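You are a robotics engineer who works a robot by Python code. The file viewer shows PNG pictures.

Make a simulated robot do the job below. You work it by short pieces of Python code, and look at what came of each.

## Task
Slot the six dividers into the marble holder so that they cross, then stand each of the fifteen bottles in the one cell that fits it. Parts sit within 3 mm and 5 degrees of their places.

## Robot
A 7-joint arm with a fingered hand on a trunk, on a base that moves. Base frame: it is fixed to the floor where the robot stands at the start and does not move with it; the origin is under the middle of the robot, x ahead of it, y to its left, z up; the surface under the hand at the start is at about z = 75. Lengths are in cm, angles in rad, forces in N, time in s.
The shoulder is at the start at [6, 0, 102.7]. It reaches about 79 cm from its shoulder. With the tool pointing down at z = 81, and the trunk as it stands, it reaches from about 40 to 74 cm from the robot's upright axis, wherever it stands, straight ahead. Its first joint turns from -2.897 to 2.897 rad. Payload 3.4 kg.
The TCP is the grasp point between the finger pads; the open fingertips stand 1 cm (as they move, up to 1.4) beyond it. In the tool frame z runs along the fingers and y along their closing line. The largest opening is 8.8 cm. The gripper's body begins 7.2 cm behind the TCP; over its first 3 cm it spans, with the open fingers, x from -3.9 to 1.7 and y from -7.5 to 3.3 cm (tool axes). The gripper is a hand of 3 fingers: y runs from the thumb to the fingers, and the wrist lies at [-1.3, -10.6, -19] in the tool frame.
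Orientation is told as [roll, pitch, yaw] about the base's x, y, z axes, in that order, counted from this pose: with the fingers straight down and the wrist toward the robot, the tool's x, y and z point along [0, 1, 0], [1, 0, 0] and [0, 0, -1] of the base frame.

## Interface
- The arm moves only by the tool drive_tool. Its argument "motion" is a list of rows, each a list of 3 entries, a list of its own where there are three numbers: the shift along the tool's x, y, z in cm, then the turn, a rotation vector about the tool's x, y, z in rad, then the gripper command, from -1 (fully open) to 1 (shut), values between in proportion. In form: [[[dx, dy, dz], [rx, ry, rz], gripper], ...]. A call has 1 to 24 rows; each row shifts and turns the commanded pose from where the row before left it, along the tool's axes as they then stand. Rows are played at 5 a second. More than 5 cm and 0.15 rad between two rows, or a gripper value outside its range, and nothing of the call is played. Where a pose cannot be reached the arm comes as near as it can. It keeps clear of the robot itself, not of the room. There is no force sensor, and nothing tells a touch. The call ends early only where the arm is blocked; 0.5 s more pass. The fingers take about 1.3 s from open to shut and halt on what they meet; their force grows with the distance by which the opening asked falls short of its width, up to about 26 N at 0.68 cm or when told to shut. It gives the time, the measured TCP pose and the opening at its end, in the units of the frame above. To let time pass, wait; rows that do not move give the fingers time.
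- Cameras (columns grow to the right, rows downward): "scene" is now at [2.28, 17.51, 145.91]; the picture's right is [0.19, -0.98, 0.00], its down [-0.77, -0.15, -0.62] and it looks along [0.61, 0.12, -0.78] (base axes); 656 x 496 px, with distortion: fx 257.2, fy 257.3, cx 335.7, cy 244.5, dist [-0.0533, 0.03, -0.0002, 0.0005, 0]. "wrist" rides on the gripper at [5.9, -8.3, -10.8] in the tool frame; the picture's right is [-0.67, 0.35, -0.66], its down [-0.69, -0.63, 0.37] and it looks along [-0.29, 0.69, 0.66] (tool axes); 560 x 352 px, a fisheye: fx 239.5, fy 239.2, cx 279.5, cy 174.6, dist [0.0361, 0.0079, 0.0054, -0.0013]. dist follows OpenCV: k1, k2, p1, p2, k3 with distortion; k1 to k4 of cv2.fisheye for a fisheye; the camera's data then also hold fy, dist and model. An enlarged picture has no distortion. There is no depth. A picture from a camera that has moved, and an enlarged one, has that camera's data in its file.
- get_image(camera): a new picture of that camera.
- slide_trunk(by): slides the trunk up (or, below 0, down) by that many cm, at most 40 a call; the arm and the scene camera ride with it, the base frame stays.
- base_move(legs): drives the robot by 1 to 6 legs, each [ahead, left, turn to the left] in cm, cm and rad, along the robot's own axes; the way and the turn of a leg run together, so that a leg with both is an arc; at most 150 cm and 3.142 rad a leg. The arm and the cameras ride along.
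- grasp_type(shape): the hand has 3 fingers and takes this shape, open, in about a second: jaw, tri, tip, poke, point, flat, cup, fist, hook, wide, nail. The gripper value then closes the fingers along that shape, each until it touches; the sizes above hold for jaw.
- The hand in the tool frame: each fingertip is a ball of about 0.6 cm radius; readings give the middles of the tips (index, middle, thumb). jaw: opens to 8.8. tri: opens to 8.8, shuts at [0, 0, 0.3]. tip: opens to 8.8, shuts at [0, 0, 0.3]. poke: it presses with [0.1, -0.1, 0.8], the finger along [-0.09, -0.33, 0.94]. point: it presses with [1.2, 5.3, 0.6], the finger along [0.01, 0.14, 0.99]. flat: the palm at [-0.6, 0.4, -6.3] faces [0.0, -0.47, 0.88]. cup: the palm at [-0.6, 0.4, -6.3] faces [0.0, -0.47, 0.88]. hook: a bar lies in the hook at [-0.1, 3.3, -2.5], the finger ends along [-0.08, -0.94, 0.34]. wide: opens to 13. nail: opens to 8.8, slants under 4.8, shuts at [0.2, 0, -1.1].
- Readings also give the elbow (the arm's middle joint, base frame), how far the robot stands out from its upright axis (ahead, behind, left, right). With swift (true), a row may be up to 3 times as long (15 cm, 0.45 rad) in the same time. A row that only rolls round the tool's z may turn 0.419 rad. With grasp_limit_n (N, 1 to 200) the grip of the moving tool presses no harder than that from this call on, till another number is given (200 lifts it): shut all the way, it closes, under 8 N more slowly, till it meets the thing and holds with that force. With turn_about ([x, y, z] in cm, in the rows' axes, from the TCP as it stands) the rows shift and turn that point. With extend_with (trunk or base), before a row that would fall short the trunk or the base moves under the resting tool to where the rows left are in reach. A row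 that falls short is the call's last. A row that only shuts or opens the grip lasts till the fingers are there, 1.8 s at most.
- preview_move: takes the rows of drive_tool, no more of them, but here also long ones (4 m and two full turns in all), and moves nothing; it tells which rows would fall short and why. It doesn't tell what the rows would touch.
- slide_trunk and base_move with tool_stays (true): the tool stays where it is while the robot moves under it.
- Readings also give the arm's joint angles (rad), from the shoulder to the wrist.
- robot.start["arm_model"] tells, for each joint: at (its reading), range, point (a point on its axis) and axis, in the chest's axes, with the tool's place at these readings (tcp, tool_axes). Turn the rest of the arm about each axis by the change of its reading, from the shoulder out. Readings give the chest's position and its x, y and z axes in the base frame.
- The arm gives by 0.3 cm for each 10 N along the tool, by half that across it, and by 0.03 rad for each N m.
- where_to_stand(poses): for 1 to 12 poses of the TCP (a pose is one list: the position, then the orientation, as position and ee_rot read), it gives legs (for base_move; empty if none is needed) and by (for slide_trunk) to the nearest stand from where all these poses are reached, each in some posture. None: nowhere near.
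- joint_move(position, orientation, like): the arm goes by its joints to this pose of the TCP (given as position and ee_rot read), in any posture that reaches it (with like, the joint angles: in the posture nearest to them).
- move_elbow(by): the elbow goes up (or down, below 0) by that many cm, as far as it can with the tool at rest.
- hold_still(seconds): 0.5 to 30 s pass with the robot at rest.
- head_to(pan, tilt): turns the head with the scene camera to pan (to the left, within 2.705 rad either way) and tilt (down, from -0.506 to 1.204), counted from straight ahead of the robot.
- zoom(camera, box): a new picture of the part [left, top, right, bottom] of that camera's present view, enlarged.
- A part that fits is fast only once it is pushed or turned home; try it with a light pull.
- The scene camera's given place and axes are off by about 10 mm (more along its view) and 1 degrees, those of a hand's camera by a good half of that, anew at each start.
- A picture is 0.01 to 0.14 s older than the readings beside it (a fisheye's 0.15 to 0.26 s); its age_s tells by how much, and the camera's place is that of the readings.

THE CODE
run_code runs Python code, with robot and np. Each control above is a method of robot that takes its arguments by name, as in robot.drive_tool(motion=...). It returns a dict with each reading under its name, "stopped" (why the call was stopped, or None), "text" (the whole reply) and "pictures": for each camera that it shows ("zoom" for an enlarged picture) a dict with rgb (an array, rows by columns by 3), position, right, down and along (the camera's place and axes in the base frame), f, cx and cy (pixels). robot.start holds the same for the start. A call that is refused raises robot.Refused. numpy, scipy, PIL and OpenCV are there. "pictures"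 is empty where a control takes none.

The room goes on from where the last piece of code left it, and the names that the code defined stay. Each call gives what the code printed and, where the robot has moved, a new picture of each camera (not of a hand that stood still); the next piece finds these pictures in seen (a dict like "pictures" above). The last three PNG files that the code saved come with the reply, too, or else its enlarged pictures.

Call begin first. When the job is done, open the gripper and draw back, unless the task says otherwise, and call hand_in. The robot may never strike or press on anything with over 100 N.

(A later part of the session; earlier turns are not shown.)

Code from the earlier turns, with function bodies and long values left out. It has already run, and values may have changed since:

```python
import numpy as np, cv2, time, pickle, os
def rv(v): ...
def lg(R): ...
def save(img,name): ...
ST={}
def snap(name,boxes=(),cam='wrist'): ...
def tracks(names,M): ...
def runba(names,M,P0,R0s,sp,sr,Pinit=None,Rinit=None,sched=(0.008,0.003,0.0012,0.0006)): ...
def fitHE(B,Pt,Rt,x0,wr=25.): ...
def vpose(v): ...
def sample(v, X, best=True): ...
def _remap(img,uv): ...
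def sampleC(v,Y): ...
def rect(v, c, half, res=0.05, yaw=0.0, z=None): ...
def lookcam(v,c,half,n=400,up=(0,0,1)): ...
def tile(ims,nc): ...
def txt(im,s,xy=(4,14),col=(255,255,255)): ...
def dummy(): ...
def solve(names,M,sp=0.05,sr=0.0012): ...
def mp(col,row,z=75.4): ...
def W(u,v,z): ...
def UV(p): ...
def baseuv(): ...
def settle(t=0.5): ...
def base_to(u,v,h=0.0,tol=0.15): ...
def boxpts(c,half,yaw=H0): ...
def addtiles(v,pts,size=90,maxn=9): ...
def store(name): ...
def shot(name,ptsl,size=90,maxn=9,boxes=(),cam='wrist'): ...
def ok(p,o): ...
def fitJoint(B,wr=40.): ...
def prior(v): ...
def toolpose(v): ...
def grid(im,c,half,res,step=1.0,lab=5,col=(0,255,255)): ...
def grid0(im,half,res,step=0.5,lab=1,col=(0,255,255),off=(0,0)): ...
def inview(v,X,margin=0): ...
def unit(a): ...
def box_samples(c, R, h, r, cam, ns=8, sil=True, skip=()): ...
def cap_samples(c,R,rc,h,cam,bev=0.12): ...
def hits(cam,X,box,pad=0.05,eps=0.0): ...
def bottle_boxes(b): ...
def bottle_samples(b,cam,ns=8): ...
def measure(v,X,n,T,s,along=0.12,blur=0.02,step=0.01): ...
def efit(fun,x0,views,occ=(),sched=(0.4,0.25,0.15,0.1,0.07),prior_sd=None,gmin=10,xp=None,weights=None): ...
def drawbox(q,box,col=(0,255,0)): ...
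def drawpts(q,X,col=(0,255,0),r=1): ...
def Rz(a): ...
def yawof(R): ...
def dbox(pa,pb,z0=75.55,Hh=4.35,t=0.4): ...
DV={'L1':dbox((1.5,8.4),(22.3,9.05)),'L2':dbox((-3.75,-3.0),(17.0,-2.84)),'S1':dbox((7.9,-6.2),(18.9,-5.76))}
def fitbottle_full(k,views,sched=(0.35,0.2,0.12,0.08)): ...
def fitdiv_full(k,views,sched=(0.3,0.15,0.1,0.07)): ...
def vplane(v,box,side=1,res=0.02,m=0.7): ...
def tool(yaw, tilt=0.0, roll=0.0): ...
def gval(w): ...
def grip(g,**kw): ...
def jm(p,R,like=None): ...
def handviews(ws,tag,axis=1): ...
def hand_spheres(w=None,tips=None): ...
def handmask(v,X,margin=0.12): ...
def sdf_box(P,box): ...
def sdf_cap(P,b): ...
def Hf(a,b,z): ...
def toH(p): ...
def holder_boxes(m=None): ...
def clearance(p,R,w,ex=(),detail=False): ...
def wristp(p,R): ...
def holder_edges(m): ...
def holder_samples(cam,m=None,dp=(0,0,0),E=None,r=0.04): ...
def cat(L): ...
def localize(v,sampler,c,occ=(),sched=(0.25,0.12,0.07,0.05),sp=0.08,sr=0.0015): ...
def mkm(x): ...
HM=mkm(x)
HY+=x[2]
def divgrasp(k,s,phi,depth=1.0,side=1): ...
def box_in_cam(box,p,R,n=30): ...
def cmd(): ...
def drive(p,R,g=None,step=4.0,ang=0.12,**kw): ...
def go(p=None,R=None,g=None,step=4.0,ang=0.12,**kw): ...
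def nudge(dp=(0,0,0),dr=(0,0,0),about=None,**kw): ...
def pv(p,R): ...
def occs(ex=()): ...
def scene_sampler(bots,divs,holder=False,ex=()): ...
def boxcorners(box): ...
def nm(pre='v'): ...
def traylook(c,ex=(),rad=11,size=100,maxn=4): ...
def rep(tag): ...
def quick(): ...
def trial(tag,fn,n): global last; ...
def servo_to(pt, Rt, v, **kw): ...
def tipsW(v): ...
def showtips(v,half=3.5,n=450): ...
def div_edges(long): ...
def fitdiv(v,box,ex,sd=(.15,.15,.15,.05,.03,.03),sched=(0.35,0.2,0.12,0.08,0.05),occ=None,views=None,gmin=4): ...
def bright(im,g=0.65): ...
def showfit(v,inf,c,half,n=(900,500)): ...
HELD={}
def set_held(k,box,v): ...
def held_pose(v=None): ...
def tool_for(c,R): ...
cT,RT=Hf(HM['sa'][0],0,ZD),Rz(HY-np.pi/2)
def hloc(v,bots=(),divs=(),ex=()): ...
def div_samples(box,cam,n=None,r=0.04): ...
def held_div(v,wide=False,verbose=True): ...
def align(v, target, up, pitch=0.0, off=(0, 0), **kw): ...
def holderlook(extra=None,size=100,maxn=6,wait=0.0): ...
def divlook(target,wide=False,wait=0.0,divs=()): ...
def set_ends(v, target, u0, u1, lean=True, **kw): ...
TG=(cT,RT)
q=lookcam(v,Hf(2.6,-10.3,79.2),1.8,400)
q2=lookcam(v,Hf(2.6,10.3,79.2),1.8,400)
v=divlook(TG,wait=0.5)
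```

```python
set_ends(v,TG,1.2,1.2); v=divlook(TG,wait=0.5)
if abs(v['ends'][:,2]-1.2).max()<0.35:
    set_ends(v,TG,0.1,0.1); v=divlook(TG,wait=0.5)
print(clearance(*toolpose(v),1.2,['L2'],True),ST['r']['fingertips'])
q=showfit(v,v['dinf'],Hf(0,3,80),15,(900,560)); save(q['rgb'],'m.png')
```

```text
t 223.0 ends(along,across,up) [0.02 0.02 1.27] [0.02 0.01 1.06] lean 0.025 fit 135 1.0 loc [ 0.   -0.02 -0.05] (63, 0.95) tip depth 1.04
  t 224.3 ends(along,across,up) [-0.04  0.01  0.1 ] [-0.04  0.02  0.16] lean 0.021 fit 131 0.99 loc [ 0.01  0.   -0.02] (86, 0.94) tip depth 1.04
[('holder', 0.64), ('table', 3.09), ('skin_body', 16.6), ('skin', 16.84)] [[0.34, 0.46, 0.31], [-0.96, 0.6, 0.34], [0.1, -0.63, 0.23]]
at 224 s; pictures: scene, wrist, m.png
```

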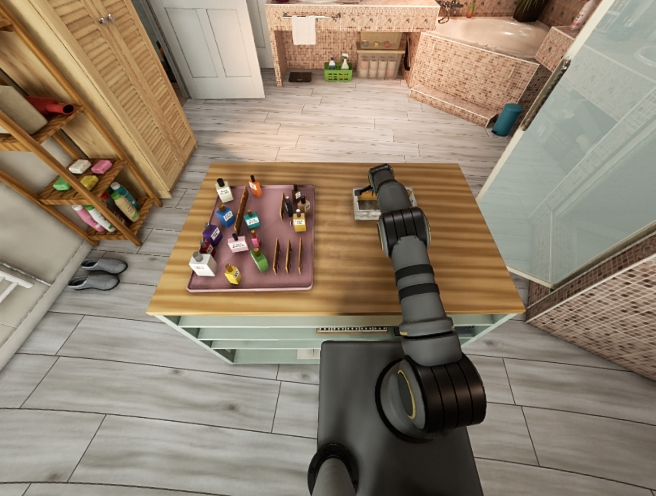

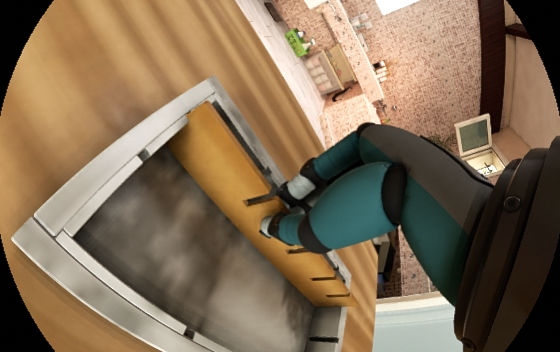

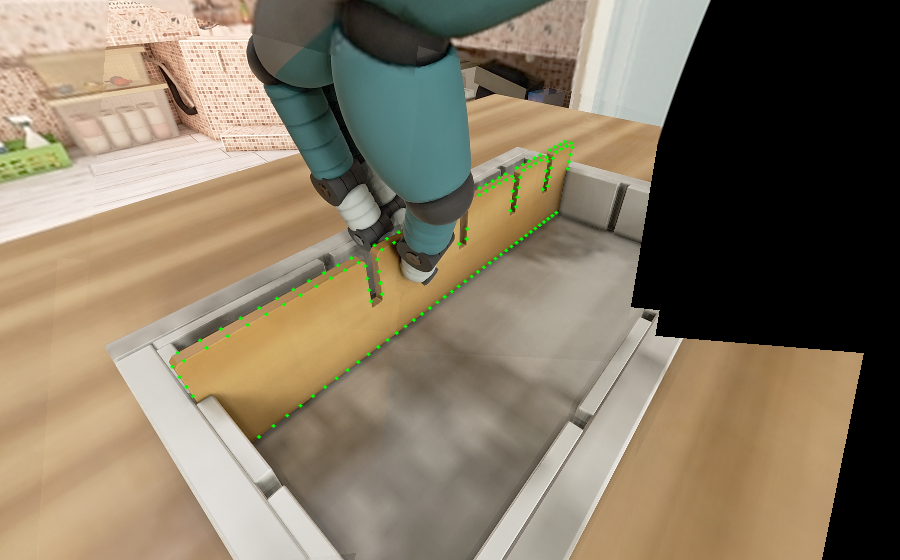

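```python
r=grip(gval(1.3)); print(r['fingertips'],r['grip_width']); v=divlook(TG,wait=0.5)
def logtips(n):
    lastt=None
    for i in range(n):
        r=settle(0.5)
        if r['fingertips']!=lastt: print('  ',r['time_s'],r['fingertips'],r['grip_width']); lastt=r['fingertips']
for g,lim in ((gval(0.15),200),(1.0,4)):
    print('grip',g,lim); r=grip(g,grasp_limit_n=lim); logtips(24); r=grip(gval(1.3)); settle()
dummy()
```

```text
[[0.43, 1.23, 0.36], [-0.91, 1.22, 0.33], [0.06, -1.28, 0.25]] 1.09
  t 226.0 ends(along,across,up) [0.01 0.03 0.04] [0.01 0.05 0.05] lean -0.004 fit 125 1.0 loc [ 0.02 -0.04  0.01] (87, 0.95) tip depth 1.05
grip 0.9659090909090909 200
   227.6 [[0.58, 0.49, 0.3], [-1.16, 0.59, 0.25], [-0.04, -0.5, 0.26]] 0.0
   232.7 [[0.51, 0.4, 0.49], [-1.22, 0.48, 0.32], [-0.2, -0.62, 0.22]] 0.0
   235.2 [[0.51, 0.4, 0.49], [-0.83, 0.62, 0.33], [-0.1, -0.49, 0.17]] 0.0
   235.8 [[0.51, 0.4, 0.49], [-1.18, 0.53, 0.32], [-0.23, -0.63, 0.25]] 0.0
   236.3 [[0.45, 0.43, 0.25], [-1.05, 0.5, 0.24], [-0.14, -0.59, 0.18]] 0.0
   236.8 [[0.45, 0.43, 0.25], [-1.2, 0.47, 0.3], [-0.11, -0.53, 0.21]] 0.0
   238.8 [[0.4, 0.36, 0.29], [-0.71, 0.65, 0.25], [-0.07, -0.51, 0.25]] 0.0
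grip 1.0 4
   242.9 [[0.45, 0.46, 0.3], [-0.99, 0.5, 0.41], [0.0, -0.83, 0.17]] 0.0
at 256 s; pictures: scene, wrist, dummy.png
```

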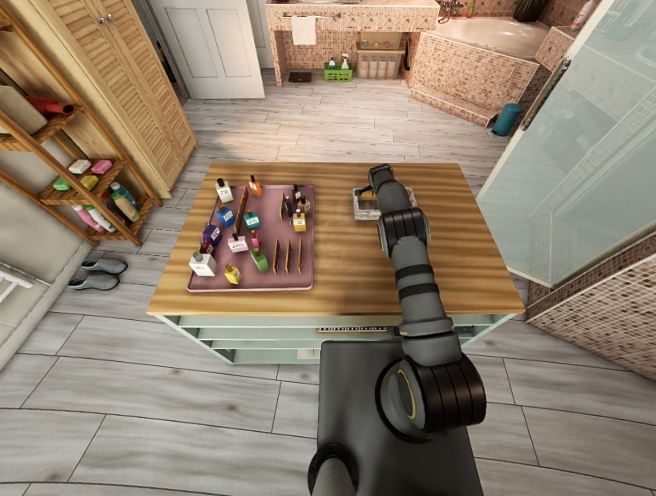

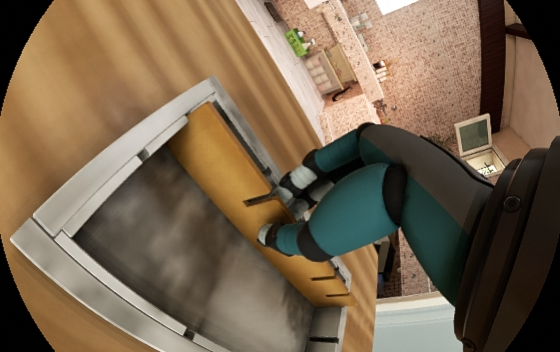

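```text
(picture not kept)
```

```python
HM['zf']=76.19; ZD=HM['zf']+2.185
DV['L2']=(Hf(HM['sa'][0]+0.03,0,ZD),RT,DV['L2'][2]); HELD.clear()
nudge((0,0,3),step=1.5); nudge((0,0,10))
pg,Rg=divgrasp('L1',2.3,0.5,1.1); print(clearance(pg,Rg,1.8,['L1'],True),UV(wristp(pg,Rg)))
go(W(4,-36,97),tool(0.7,0.2),gval(1.8))
r=base_to(-54.2,-2.5); print(baseuv(),UV(r['chest position'])); settle()
if ok(pg+[0,0,14],Rg) and ok(pg,Rg):
    go(pg+[0,0,14],Rg); r=go(pg+[0,0,7],Rg); print(r['joint angles'],r['elbow'],r['grip_width'])
    v=traylook(pg); print(v['loc']); servo_to(pg+[0,0,2.6],Rg,v,step=2)
    v=traylook(pg); print(v['loc']); c,R,h=DV['L1']; print('tips in divider frame\n',(tipsW(v)-c)@R)
    addtiles(v,boxcorners(DV['L1']),110,4); bx,inf,x=fitdiv(v,DV['L1'],'L1'); print(x,inf['n'],inf['inl'])
dummy()
```

```text
[('toner_body', 1.41), ('toner', 1.48), ('table', 2.3), ('eye', 3.31)] [ 6.436 -1.975 96.265]
[-54.105  -3.391   0.004] [-54.324  -3.132 102.81 ]
[0.323, 1.227, 0.826, 0.869, -0.059, 0.799, -1.869] [49.76, 30.36, 109.34] 1.72
(array([-0.139,  0.028, -0.002, -0.   ,  0.001, -0.001]), 325, 0.9723076923076923)
(array([ 0.057,  0.016, -0.022, -0.   , -0.   ,  0.001]), 277, 0.9675090252707581)
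tips in divider frame
 [[ 1.705  1.563  3.416]
 [ 2.909  1.475  4.028]
 [ 2.127 -1.556  3.612]]
[ 0.005  0.007 -0.009 -0.003 -0.    -0.   ] 127 0.968503937007874
at 268 s; pictures: scene, wrist, dummy.png
```

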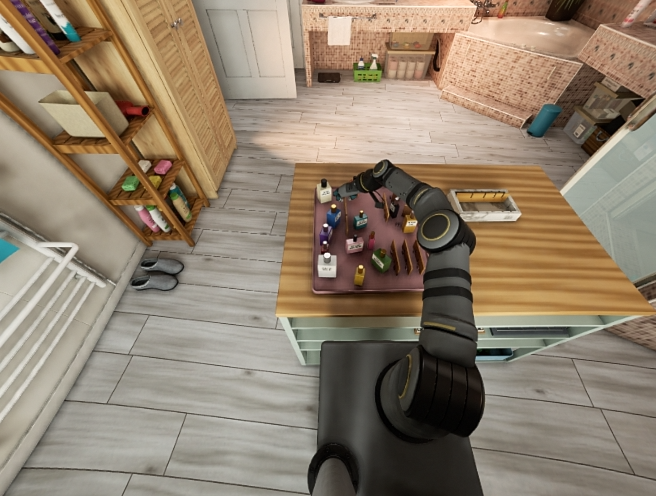

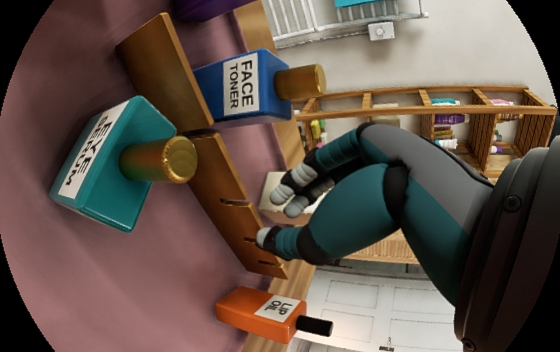

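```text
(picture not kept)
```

```python
nudge(0.25*R[:,0]+[0,0,-2.72],step=1.4)
v=traylook(pg); T=(tipsW(v)-c)@R; print(T)
mid=(T[:2,1].mean()+T[2,1])/2
if abs(mid)>0.1: nudge(-mid*R[:,1]); v=traylook(pg); print((tipsW(v)-c)@R)
set_held('L1',DV['L1'],v)
r=grip(1.0,grasp_limit_n=5); r=settle(1.5); print(r['grip_width'],r['fingertips'])
v=traylook(pg,ex=['L1']); addtiles(v,boxcorners(DV['L1']),110,4); bx,inf=held_div(v,True)
nudge((0,0,1.0),step=0.5); settle(1)
v=snap(nm()); addtiles(v,boxcorners(held_pose(v)+(DV['L1'][2],)),100,6); bx,inf=held_div(v,True); print(ST['r']['fingertips'])
save(showfit(v,inf,bx[0]-2*R[:,0],14,(900,520))['rgb'],'m.png')
```

```text
[[ 2.066  1.66   0.663]
 [ 3.27   1.571  1.275]
 [ 2.485 -1.459  0.86 ]]
0.0 [[0.61, 0.58, 0.34], [-1.03, 0.52, 0.39], [-0.03, -0.68, 0.26]]
  held change [0.036 0.289 0.006] [-18.   2. -72.] n 90 0.96
  held change [-0.003 -0.016  0.046] [-5. 13.  6.] n 104 1.0
[[0.61, 0.58, 0.34], [-0.97, 0.58, 0.38], [-0.03, -0.68, 0.26]]
at 275 s; pictures: scene, wrist, m.png
```

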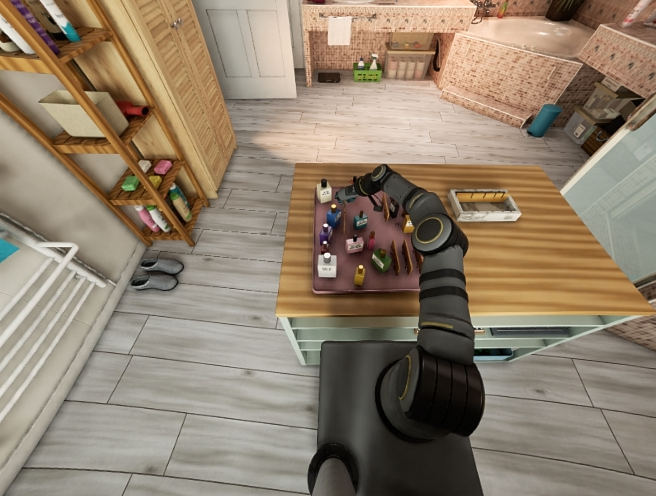

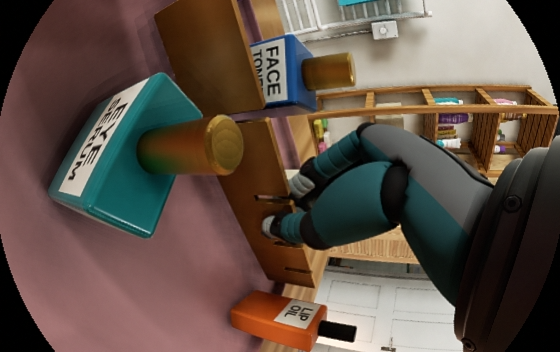

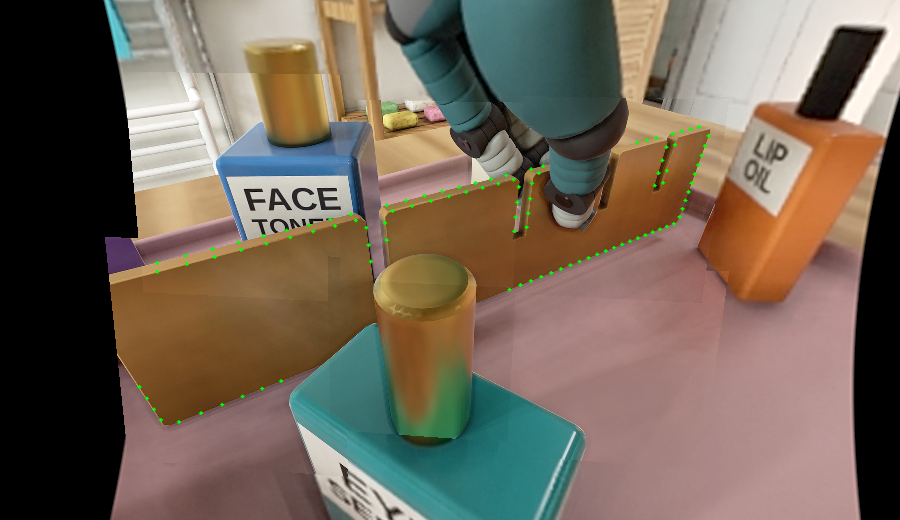

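```python
nudge((0,0,13),step=2.5)
cT,RT=Hf(HM['sa'][1],0,ZD),Rz(HY-np.pi/2); TG=(cT,RT)
pt,Rt=tool_for(cT,RT); wr=UV(wristp(pt,Rt)); print('tool',UV(pt),'wrist',wr,clearance(pt,Rt,1.0,['L1'],True))
go(W(4,0,96),Rt,ang=0.1)
r=base_to(-54.2,wr[1]); print(baseuv(),UV(r['chest position'])); settle()
v=snap(nm()); addtiles(v,boxcorners(held_pose(v)+(DV['L1'][2],)),100,6); bx,inf=held_div(v,True); print(ST['r']['fingertips'])
pt,Rt=tool_for(cT,RT)
if ok(pt+[0,0,5],Rt) and ok(pt,Rt):
    r=go(pt+[0,0,10],Rt); r=go(pt+[0,0,4.5],Rt,step=2); print(r['joint angles'])
    v=divlook(TG,wait=0.5)
    q=showfit(v,v['dinf'],Hf(0,4,80),15,(900,560)); drawpts(q,v['linf']['info'][0][1],(255,0,0),1.3); save(q['rgb'],'m.png')
```

```text
tool [ 15.419 -46.078  79.457] wrist [  3.828 -38.86   96.409] [('L2', -0.09), ('holder', 1.92), ('table', 2.79), ('hair_body', 19.15)]
[-54.441 -38.473  -0.003] [-54.549 -37.965 102.69 ]
  held change [ 0.016 -0.162 -0.118] [-25. -30.  39.] n 125 1.0
[[0.49, 0.51, 0.36], [-0.99, 0.47, 0.32], [-0.12, -0.56, 0.34]]
[-0.23, 1.052, -0.447, 1.098, -0.166, 0.328, 0.066]
  t 287.8 ends(along,across,up) [-0.03  0.05  4.64] [-0.03  0.08  4.52] lean 0.007 fit 124 1.0 loc [ 0.07 -0.07 -0.04] (92, 1.0) tip depth 1.30
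at 288 s; pictures: scene, wrist, m.png
```

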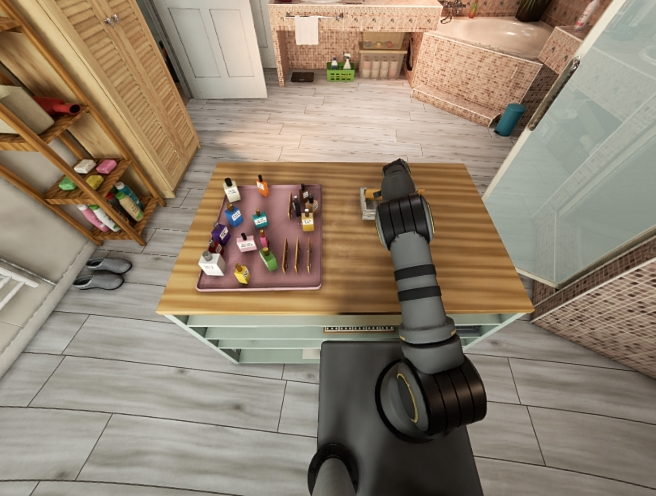

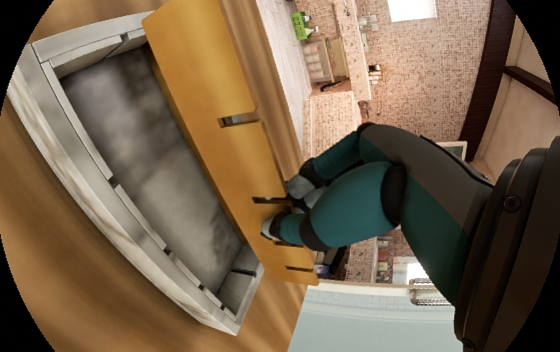

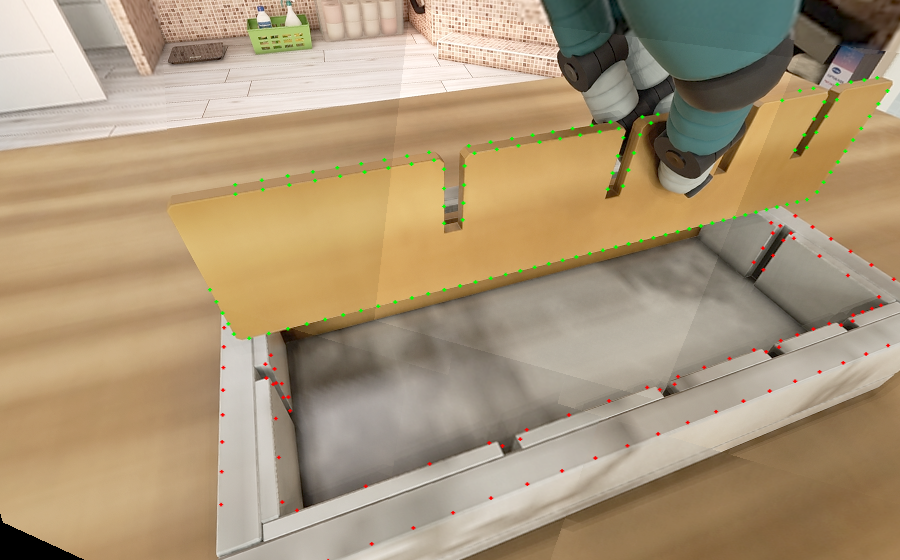

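```python
set_ends(v,TG,3.2,3.8); v=divlook(TG,wait=0.5)
for i in range(4):
    if abs(v['ends'][0,1])<0.06 and abs(v['ends'][0,0])<0.08: break
    set_ends(v,TG,3.2,3.8,lean=False); v=divlook(TG,wait=0.5)
set_ends(v,TG,2.55,3.2,lean=False); v=divlook(TG,wait=0.5)
if v['ends'][0,2]<2.8:
    for i in range(3):
        if abs(v['ends'][1,1])<0.07 and abs(v['ends'][1,0])<0.08: break
        set_ends(v,TG,2.5,3.15,lean=False); v=divlook(TG,wait=0.5)
    set_ends(v,TG,2.3,2.5,lean=False); v=divlook(TG,wait=0.5)
dummy()
```

```text
t 289.1 ends(along,across,up) [ 0.01 -0.01  3.22] [0.   0.01 3.82] lean -0.003 fit 124 1.0 loc [ 0.06 -0.04  0.03] (85, 1.0) tip depth 1.30
  t 290.2 ends(along,across,up) [-0.01 -0.08  2.57] [-0.03  0.04  3.31] lean -0.016 fit 122 0.99 loc [ 0.01 -0.01 -0.03] (81, 1.0) tip depth 1.26
  t 291.5 ends(along,across,up) [ 0.13 -0.02  1.62] [ 0.09 -0.06  2.87] lean -0.013 fit 120 1.0 loc [-0.03 -0.1   0.01] (91, 1.0) tip depth 1.32
at 292 s; pictures: scene, wrist, dummy.png
```

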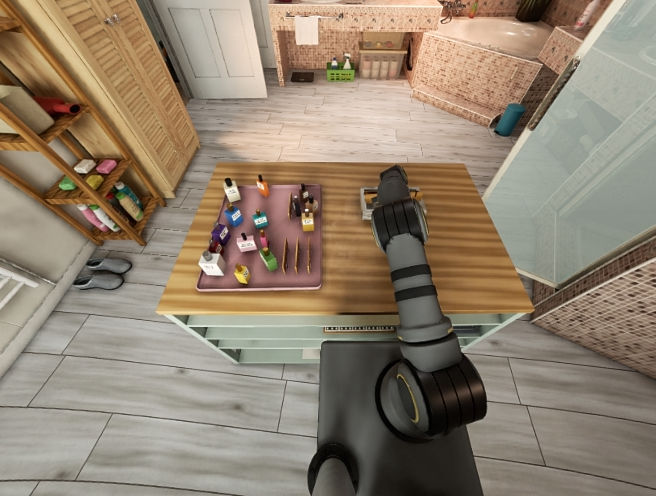

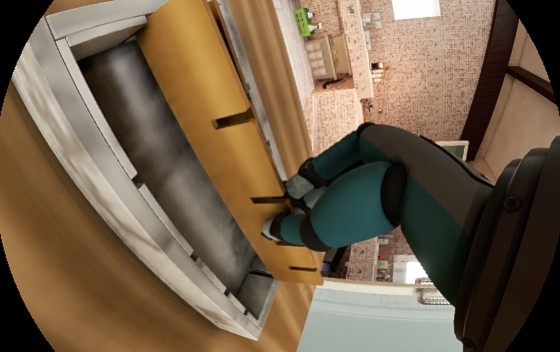

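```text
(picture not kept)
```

```python
set_ends(v,TG,1.7,2.8,lean=False); v=divlook(TG,wait=0.5)
dummy()
```

```text
t 292.6 ends(along,across,up) [0.13 0.04 1.53] [ 0.09 -0.05  2.85] lean -0.006 fit 123 1.0 loc [-0.04  0.    0.02] (89, 0.99) tip depth 1.32
at 293 s; pictures: scene, wrist, dummy.png
```

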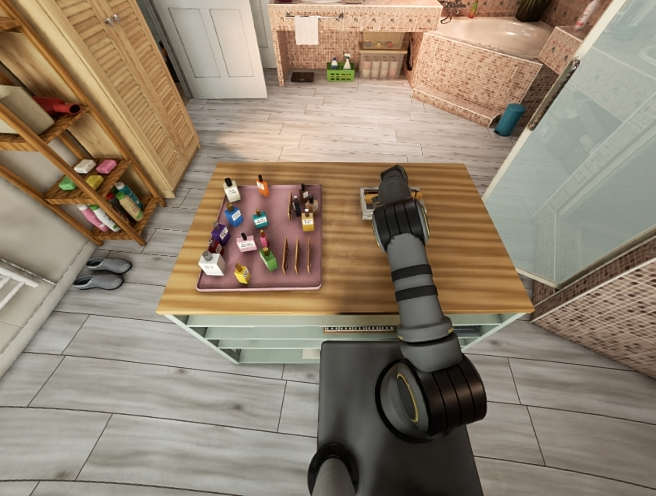

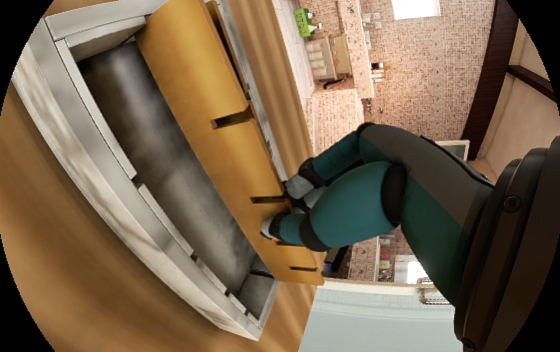

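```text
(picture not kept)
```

```python
set_ends(v,TG,2.1,3.2,lean=False); v=divlook(TG,wait=0.5)
for i in range(4):
    e=v['ends']
    if e[1,2]<2.7 or (abs(e[1,1])<0.04 and abs(e[1,0])<0.05): break
    set_ends(v,TG,2.4,3.1,lean=False); v=divlook(TG,wait=0.5)
if v['ends'][1,2]>2.7:
    set_ends(v,TG,2.4,2.6,lean=False); v=divlook(TG,wait=0.5)
dummy()
```

```text
t 293.9 ends(along,across,up) [-0.04  0.04  2.47] [-0.05  0.14  3.05] lean -0.003 fit 123 1.0 loc [ 0.03  0.01 -0.03] (96, 0.99) tip depth 1.32
  t 295.1 ends(along,across,up) [ 0.08 -0.05  2.4 ] [0.08 0.06 2.91] lean 0.018 fit 125 0.99 loc [-0.    0.05  0.04] (94, 0.95) tip depth 1.27
  t 296.2 ends(along,across,up) [-0.03 -0.06  2.43] [-0.04 -0.07  3.15] lean 0.017 fit 125 0.99 loc [ 0.03 -0.03  0.04] (94, 1.0) tip depth 1.32
  t 297.2 ends(along,across,up) [ 0.02 -0.02  2.42] [0.01 0.12 3.09] lean 0.017 fit 125 1.0 loc [ 0.01 -0.01 -0.06] (95, 1.0) tip depth 1.32
  t 298.4 ends(along,across,up) [-0.03 -0.06  2.39] [-0.04  0.01  3.06] lean 0.016 fit 124 0.99 loc [-0.01 -0.05 -0.02] (93, 0.99) tip depth 1.32
  t 299.6 ends(along,across,up) [0.02 0.03 2.28] [ 0.02 -0.01  2.67] lean 0.017 fit 126 0.99 loc [ 0.06 -0.03 -0.03] (96, 0.98) tip depth 1.32
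at 300 s; pictures: scene, wrist, dummy.png
```

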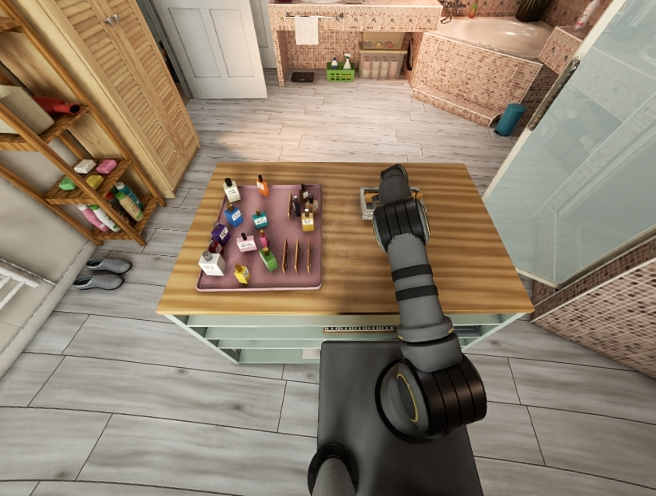

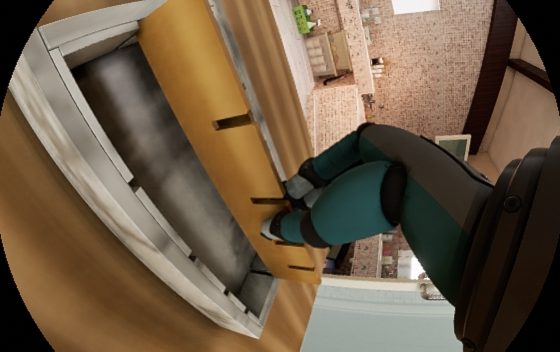

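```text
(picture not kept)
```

```python
set_ends(v,TG,1.4,1.4); v=divlook(TG,wait=0.5)
if abs(v['ends'][:,2]-1.4).max()<0.35:
    set_ends(v,TG,0.25,0.25); v=divlook(TG,wait=0.5)
    print([clearance(*toolpose(v),w,['L1'],True)[:2] for w in (0,0.8)])
    if v['ends'][:,2].max()<0.5:
        r=grip(gval(0.85)); print(r['fingertips']); v=divlook(TG,wait=0.5)
dummy()
```

```text
t 300.8 ends(along,across,up) [-0.01  0.03  1.5 ] [-0.01  0.06  1.36] lean -0.006 fit 119 1.0 loc [ 0.03  0.02 -0.01] (87, 0.99) tip depth 1.31
  t 302.0 ends(along,across,up) [0.09 0.05 0.18] [0.09 0.04 0.21] lean 0.026 fit 116 1.0 loc [ 0.01 -0.01 -0.05] (81, 0.99) tip depth 1.30
[[('L2', 0.39), ('holder', 2.57)], [('L2', 0.12), ('holder', 2.22)]]
[[0.49, 1.04, 0.32], [-1.01, 0.97, 0.29], [0.03, -1.08, 0.24]]
  t 303.8 ends(along,across,up) [0.06 0.13 0.  ] [ 0.06  0.11 -0.03] lean 0.016 fit 111 0.95 loc [ 0.01 -0.01 -0.04] (80, 0.96) tip depth 0.95
at 304 s; pictures: scene, wrist, dummy.png
```

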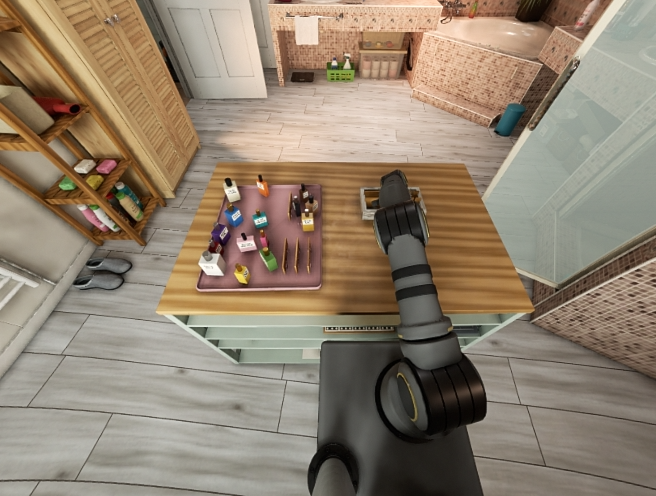

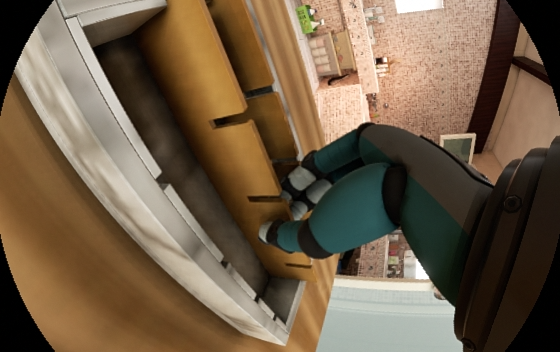

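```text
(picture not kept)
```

```python
DV['L1']=(Hf(HM['sa'][1],0,ZD),RT,DV['L1'][2]); HELD.clear()
nudge((0,0,3),step=1.5); nudge((0,0,8))
libO = r'''
def survey(poses,divs,bots=(),g=None):
    vs=[]
    for p,R in poses:
        if not ok(p,R): continue
        go(p,R,g); v=holderlook(boxpts(Hf(0,0,81),[5,10,1],HY),wait=0.5); hloc(v); vs.append(v); print('loc',np.round(v['loc'][0][:3],2),v['loc'][1:])
    for k in divs:
        c,R,h=DV[k]; bx,inf,x=fitdiv(None,DV[k],k,views=vs,sched=(0.2,0.12,0.07,0.05),sd=(.1,.1,.1,.03,.01,.01)); DV[k]=bx
        ends=np.array([bx[0]+s*h[0]*bx[1][:,0]+h[2]*bx[1][:,2] for s in(-1,1)])
        print(k,'top corners',toH(ends[0]),toH(ends[1]),'lean %.3f'%lg(Rz(yawof(bx[1])).T@bx[1])[0],inf['n'],round(inf['inl'],2))
    return vs
'''
open('lib.py','a').write(libO); exec(libO)
SP=[(W(12,-47,92),tool(-0.1,0)),(W(12,-52,92),tool(0.5,0))]
vs=survey(SP,['L1','L2'],g=gval(6))
save(bright(lookcam(vs[1],Hf(0,0,79),13,(1000,600))['rgb'],0.8),'m.png')
```

```text
loc [ 0.04 -0.01  0.04] (168, 0.92)
loc [ 0.05  0.02 -0.05] (149, 0.92)
L1 top corners [-0.915 10.358 80.549] [ -0.89  -10.442  80.482] lean -0.022 275 0.99
L2 top corners [ 2.647 10.371 80.579] [  2.673 -10.429  80.529] lean 0.021 274 0.95
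at 310 s; pictures: scene, wrist, m.png
```

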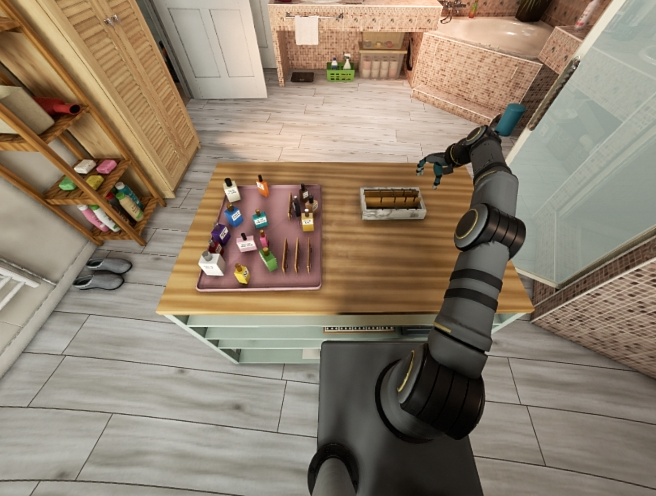

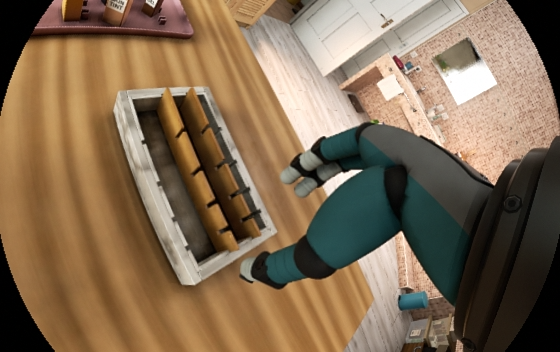

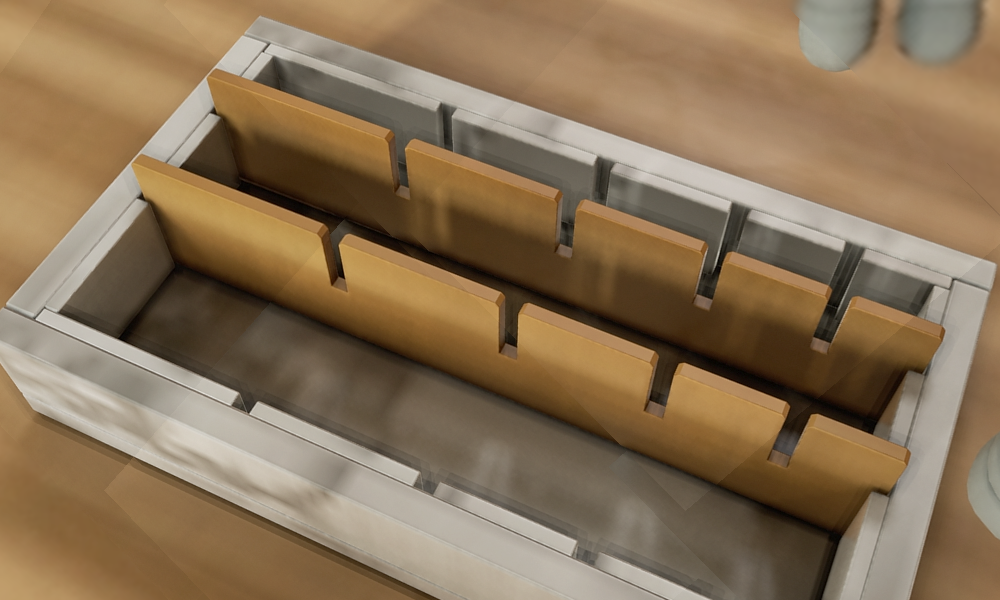

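```python
libP = r'''
def divgrasp_box(box,s,phi,depth=1.0,side=1):
    c,R,h=box
    Rt=rv(-R[:,1]*phi)@np.c_[-side*R[:,0],side*R[:,1],-R[:,2]]
    tipc=c+s*R[:,0]+(h[2]-depth)*R[:,2]
    return tipc-Rt@np.array([-0.1,0,0.3]),Rt
def divgrasp(k,s,phi,depth=1.0,side=1): return divgrasp_box(DV[k],s,phi,depth,side)
'''
open('lib.py','a').write(libP); exec(libP)
SU=-48.3
for side in (1,-1):
  for s,phi in ((-3.0,0.4),(-2.6,0.45),(0.9,0.55),(1.2,0.55)):
    tb=(Hf(0,-7.908,ZD+0.2),Rz(HY),DV['S2'][2]); p,R=divgrasp_box(tb,s,phi,1.1,side); wr=UV(wristp(p,R))
    print('side',side,'s',s,'phi',phi,'place reach %.1f'%np.hypot(wr[0]-SU,wr[2]-102.7),clearance(p,R,0.9,[],True)[:2])
    for k in ('S1','S2','S3','S4'):
        p,R=divgrasp(k,s,phi,1.1,side); print('    ',k,clearance(p,R,1.4,[k],True)[:3])
```

```text
side 1 s -3.0 phi 0.4 place reach 55.9 [('L1', 0.54), ('holder', 0.57)]
     S1 [('lash_body', -0.48), ('lash', 0.73), ('table', 2.32)]
     S2 [('fig_body', -1.32), ('fig', 0.49), ('S3', 0.77)]
     S3 [('S2', -0.07), ('S4', 0.75), ('fig_body', 1.51)]
     S4 [('S3', -0.07), ('table', 2.33), ('S2', 3.24)]
side 1 s -2.6 phi 0.45 place reach 55.5 [('L1', 0.16), ('holder', 0.56)]
     S1 [('lash_body', -0.65), ('lash', 0.48), ('table', 2.3)]
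     S2 [('fig_body', -1.29), ('fig', 0.27), ('S3', 0.75)]
     S3 [('S2', -0.06), ('S4', 0.74), ('fig_body', 1.48)]
     S4 [('S3', -0.06), ('table', 2.31), ('S2', 3.23)]
side 1 s 0.9 phi 0.55 place reach 57.3 [('L1', -0.57), ('L2', 0.28)]
     S1 [('lash', -1.46), ('lash_body', -1.0), ('hair', -0.05)]
     S2 [('fig_body', -0.43), ('fig', 0.11), ('S3', 0.72)]
     S3 [('S2', -0.06), ('S4', 0.71), ('table', 2.28)]
     S4 [('S3', -0.06), ('table', 2.28), ('S2', 3.21)]
side 1 s 1.2 phi 0.55 place reach 57.6 [('L1', -0.3), ('L2', -0.02)]
     S1 [('lash', -1.45), ('lash_body', -0.94), ('hair', -0.2)]
     S2 [('fig_body', -0.27), ('fig', 0.21), ('S3', 0.72)]
     S3 [('S2', -0.06), ('S4', 0.71), ('table', 2.28)]
     S4 [('S3', -0.06), ('table', 2.28), ('S2', 3.21)]
side -1 s -3.0 phi 0.4 place reach 53.3 [('holder', -0.05), ('L1', 0.74)]
     S1 [('lash_body', -1.0), ('lash', -0.27), ('hair_body', 2.14)]
     S2 [('fig_body', -0.44), ('S3', -0.33), ('fig', 1.71)]
     S3 [('S4', -0.35), ('S2', 0.81), ('table', 2.18)]
     S4 [('S3', 0.81), ('table', 2.18), ('S2', 4.43)]
side -1 s -2.6 phi 0.45 place reach 52.9 [('holder', -0.09), ('L1', 0.35)]
     S1 [('lash_body', -1.08), ('lash', -0.53), ('skin_body', 2.12)]
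     S2 [('fig_body', -0.67), ('S3', -0.34), ('fig', 1.54)]
     S3 [('S4', -0.36), ('S2', 0.81), ('table', 2.15)]
     S4 [('S3', 0.8), ('table', 2.15), ('S2', 4.42)]
side -1 s 0.9 phi 0.55 place reach 54.9 [('L1', -0.27), ('holder', -0.18)]
     S1 [('lash', -0.84), ('lash_body', -0.65), ('skin_body', 1.8)]
     S2 [('S3', -0.46), ('fig_body', 0.39), ('fig', 0.46)]
     S3 [('S4', -0.47), ('S2', 0.78), ('table', 2.11)]
     S4 [('S3', 0.78), ('table', 2.11), ('S2', 4.38)]
side -1 s 1.2 phi 0.55 place reach 55.2 [('holder', -0.18), ('L1', -0.05)]
     S1 [('lash', -0.94), ('lash_body', -0.61), ('skin_body', 1.92)]
     S2 [('S3', -0.46), ('fig', 0.49), ('fig_body', 0.53)]
     S3 [('S4', -0.47), ('S2', 0.78), ('table', 2.11)]
     S4 [('S3', 0.78), ('table', 2.11), ('S2', 4.38)]
at 310 s; pictures: none, as the robot has not moved
```

```python
for s,phi,dep in ((1.3,0.5,1.0),(1.5,0.5,1.0),(1.4,0.55,1.0)):
    for b in (4.288,-7.908):
        tb=(Hf(0,b,ZD+0.3),Rz(HY),DV['S2'][2]); p,R=divgrasp_box(tb,s,phi,dep,-1); wr=UV(wristp(p,R))
        print(s,phi,b,'reach %.1f'%np.hypot(wr[0]-SU,wr[2]-102.7),wr,clearance(p,R,0.9,[],True)[:3])
pg,Rg=divgrasp('S4',1.4,0.52,1.0,-1)
go(W(0,-38,97),tool(-0.3,0.2),gval(1.6))
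r=base_to(-54.2,-28.8); print(baseuv(),UV(r['chest position'])); settle()
print(pv(pg+[0,0,14],Rg)['text']); print(pv(pg,Rg)['text'])
```

```text
1.3 0.5 4.288 reach 55.7 [  7.01  -29.091  96.214] [('L1', -0.02), ('L2', 0.04), ('holder', 3.0)]
1.3 0.5 -7.908 reach 56.0 [  7.328 -41.282  96.214] [('L2', 0.05), ('holder', 0.06), ('L1', 0.1)]
1.5 0.5 4.288 reach 55.9 [  7.21  -29.085  96.214] [('L2', -0.16), ('L1', 0.16), ('holder', 2.81)]
1.5 0.5 -7.908 reach 56.2 [  7.528 -41.277  96.214] [('L2', -0.15), ('holder', 0.06), ('L1', 0.29)]
1.4 0.55 4.288 reach 55.1 [  6.305 -29.109  95.68 ] [('L2', -0.05), ('L1', -0.01), ('holder', 2.92)]
1.4 0.55 -7.908 reach 55.4 [  6.623 -41.301  95.68 ] [('L2', -0.03), ('holder', 0.02), ('L1', 0.15)]
[-54.139 -28.049   0.009] [-54.386 -28.169 102.72 ]
every row is in reach
fingertips at the last pose, as now bent (base frame): [[67.9, 25.8, 93.3], [66.6, 25.6, 92.5], [67.0, 28.6, 93.0]]
every row is in reach
fingertips at the last pose, as now bent (base frame): [[67.9, 25.8, 79.3], [66.7, 25.6, 78.5], [67.1, 28.6, 79.0]]
at 314 s; pictures: scene, wrist
```

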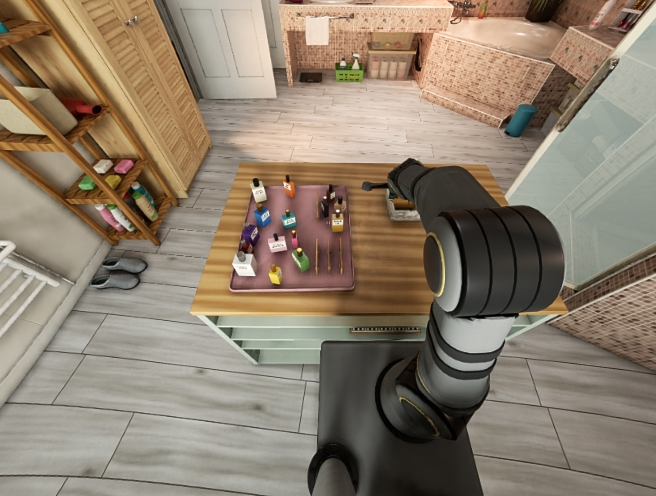

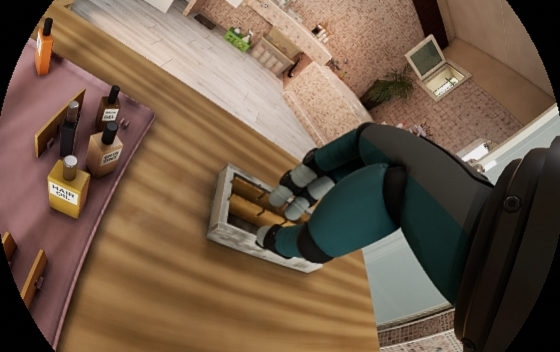

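```python
libQ = r'''
def approach_div(k,s,phi,dep,side,w=1.6):
    pg,Rg=divgrasp(k,s,phi,dep,side); print('clear',clearance(pg,Rg,w,[k],True))
    if not(ok(pg+[0,0,14],Rg) and ok(pg,Rg)): raise RuntimeError('reach')
    go(pg+[0,0,14],Rg,gval(w)); r=go(pg+[0,0,7],Rg); print(r['joint angles'],UV(r['elbow']),r['grip_width'])
    v=traylook(pg); servo_to(pg+[0,0,2.6],Rg,v,step=2)
    v=traylook(pg); c,R,h=DV[k]; print(v['loc'],'tips\n',(tipsW(v)-c)@R)
    addtiles(v,boxcorners(DV[k]),110,2); bx,inf,x=fitdiv(v,DV[k],k); print('fit',x,inf['n'],inf['inl'])
    return v,pg,Rg
def take_div(k,v,pg,s,dep,lim=5):
    c,R,h=DV[k]
    def err(v):
        T=(tipsW(v)-c)@R; return np.array([s,0,h[2]-dep])-(T[:2].mean(0)+T[2])/2
    nudge(R@err(v),step=1.4); v=traylook(pg); e=err(v); print('err',e)
    for i in range(2):
        if abs(e[1])>0.09 or abs(e[0])>0.12 or abs(e[2])>0.15: nudge(R@e); v=traylook(pg); e=err(v); print('err',e)
    set_held(k,DV[k],v)
    r=grip(1.0,grasp_limit_n=lim); r=settle(1.5); print(r['grip_width'],r['fingertips'])
    nudge((0,0,1.6),step=0.5); settle(0.7)
    v=snap(nm()); addtiles(v,boxcorners(held_pose(v)+(h,)),100,4); bx,inf=held_div(v,True); print(ST['r']['fingertips'])
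    save(showfit(v,inf,bx[0],8,(700,450))['rgb'],'m.png'); return v
'''
open('lib.py','a').write(libQ); exec(libQ)
v,pg,Rg=approach_div('S4',1.35,0.52,1.0,-1); dummy()
```

```text
clear [('S3', 0.72), ('table', 2.22), ('S2', 4.35), ('fig', 4.69)]
[-1.491, 0.838, -1.004, 1.899, -0.187, 0.759, 2.52] [-43.7    -7.853 118.79 ] 1.49
(array([ 0.077, -0.09 , -0.064, -0.   , -0.   ,  0.   ]), 214, 0.985981308411215) tips
 [[ 2.02  -1.355  4.03 ]
 [ 0.636 -1.268  3.288]
 [ 1.468  1.644  3.793]]
fit [-0.002 -0.02  -0.047  0.003 -0.001  0.001] 62 0.967741935483871
at 320 s; pictures: scene, wrist, dummy.png
```

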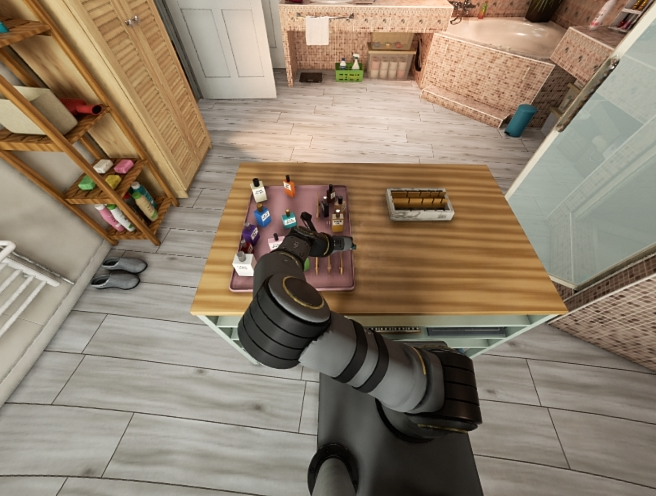

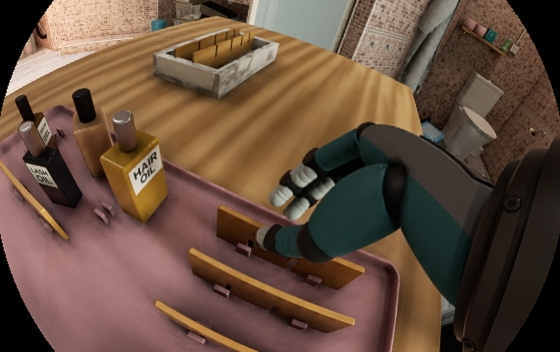

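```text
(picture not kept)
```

```python
v=take_div('S4',v,pg,1.35,1.0)
```

```text
err [ 0.007 -0.067 -0.08 ]
0.03 [[0.59, 0.58, 0.44], [-0.9, 0.64, 0.4], [-0.01, -0.53, 0.3]]
  held change [ 0.019 -0.044 -0.079] [ 60. -10.  21.] n 66 1.0
[[0.59, 0.58, 0.44], [-0.9, 0.64, 0.4], [-0.01, -0.53, 0.3]]
at 326 s; pictures: scene, wrist, m.png
```

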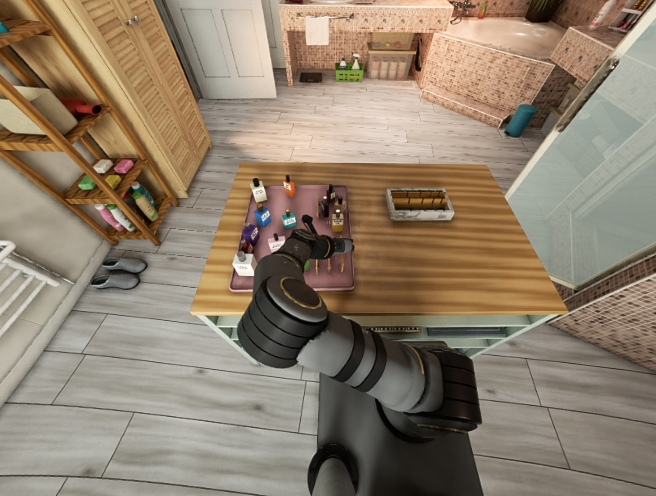

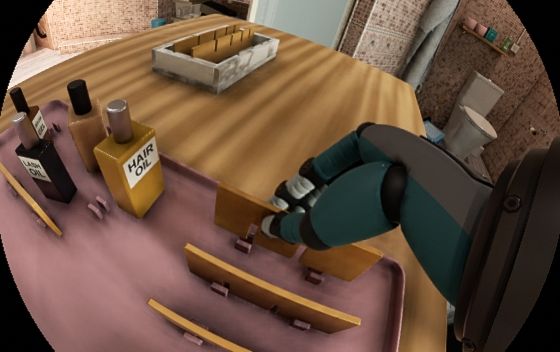

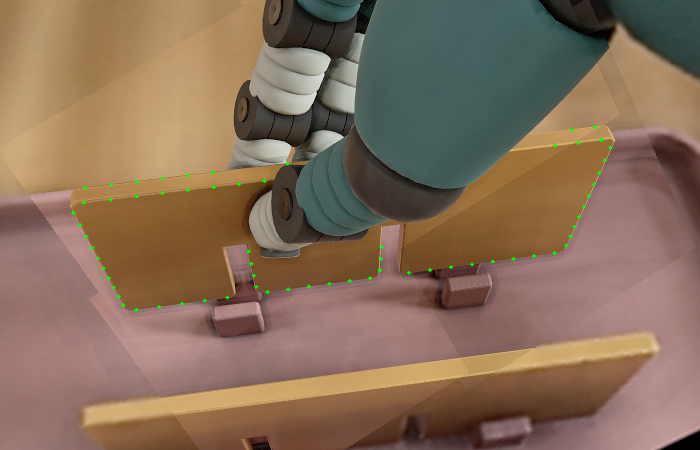

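```python
libR = r'''
def carry_div(k,b,basev=None):
    global TG
    nudge((0,0,12),step=2.5)
    TG=(Hf(0,b,ZD),Rz(HY)); pt,Rt=tool_for(*TG); wr=UV(wristp(pt,Rt)); print('wrist',wr)
    bu=baseuv()
    if abs(wr[1]-bu[1])>3 or bu[0]<-54.6:
        base_to(-54.1,wr[1]); settle(); print('base',baseuv())
    if not(ok(pt+[0,0,11],Rt) and ok(pt,Rt)): raise RuntimeError('reach')
    go(pt+[0,0,11],Rt); r=go(pt+[0,0,6],Rt,step=2); print(r['joint angles'],UV(r['elbow']))
    v=divlook(TG,wait=0.5)
    q=showfit(v,v['dinf'],Hf(0,b,81),9,(800,560)); drawpts(q,v['linf']['info'][0][1],(255,0,0),1.3); save(q['rgb'],'m.png'); return v
def line_up(v,up,tol=0.05,n=5,lean=True):
    for i in range(n):
        set_ends(v,TG,up,up,lean=lean); v=divlook(TG,wait=0.5); e=v['ends']
        if np.abs(e[:,1]).max()<tol and abs(e[:,0].mean())<tol+0.02: break
    return v
'''
open('lib.py','a').write(libR); exec(libR)
v=carry_div('S4',HM['sb'][0])
```

```text
wrist [  7.008 -27.873  95.269]
[-0.297, 1.274, -0.764, 0.784, -0.072, 0.794, 1.941] [-23.272 -22.706 107.73 ]
  t 332.3 ends(along,across,up) [ 0.25 -0.05  6.14] [0.25 0.14 6.36] lean -0.023 fit 66 0.98 loc [0.01 0.01 0.06] (73, 0.99) tip depth 0.89
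at 332 s; pictures: scene, wrist, m.png
```

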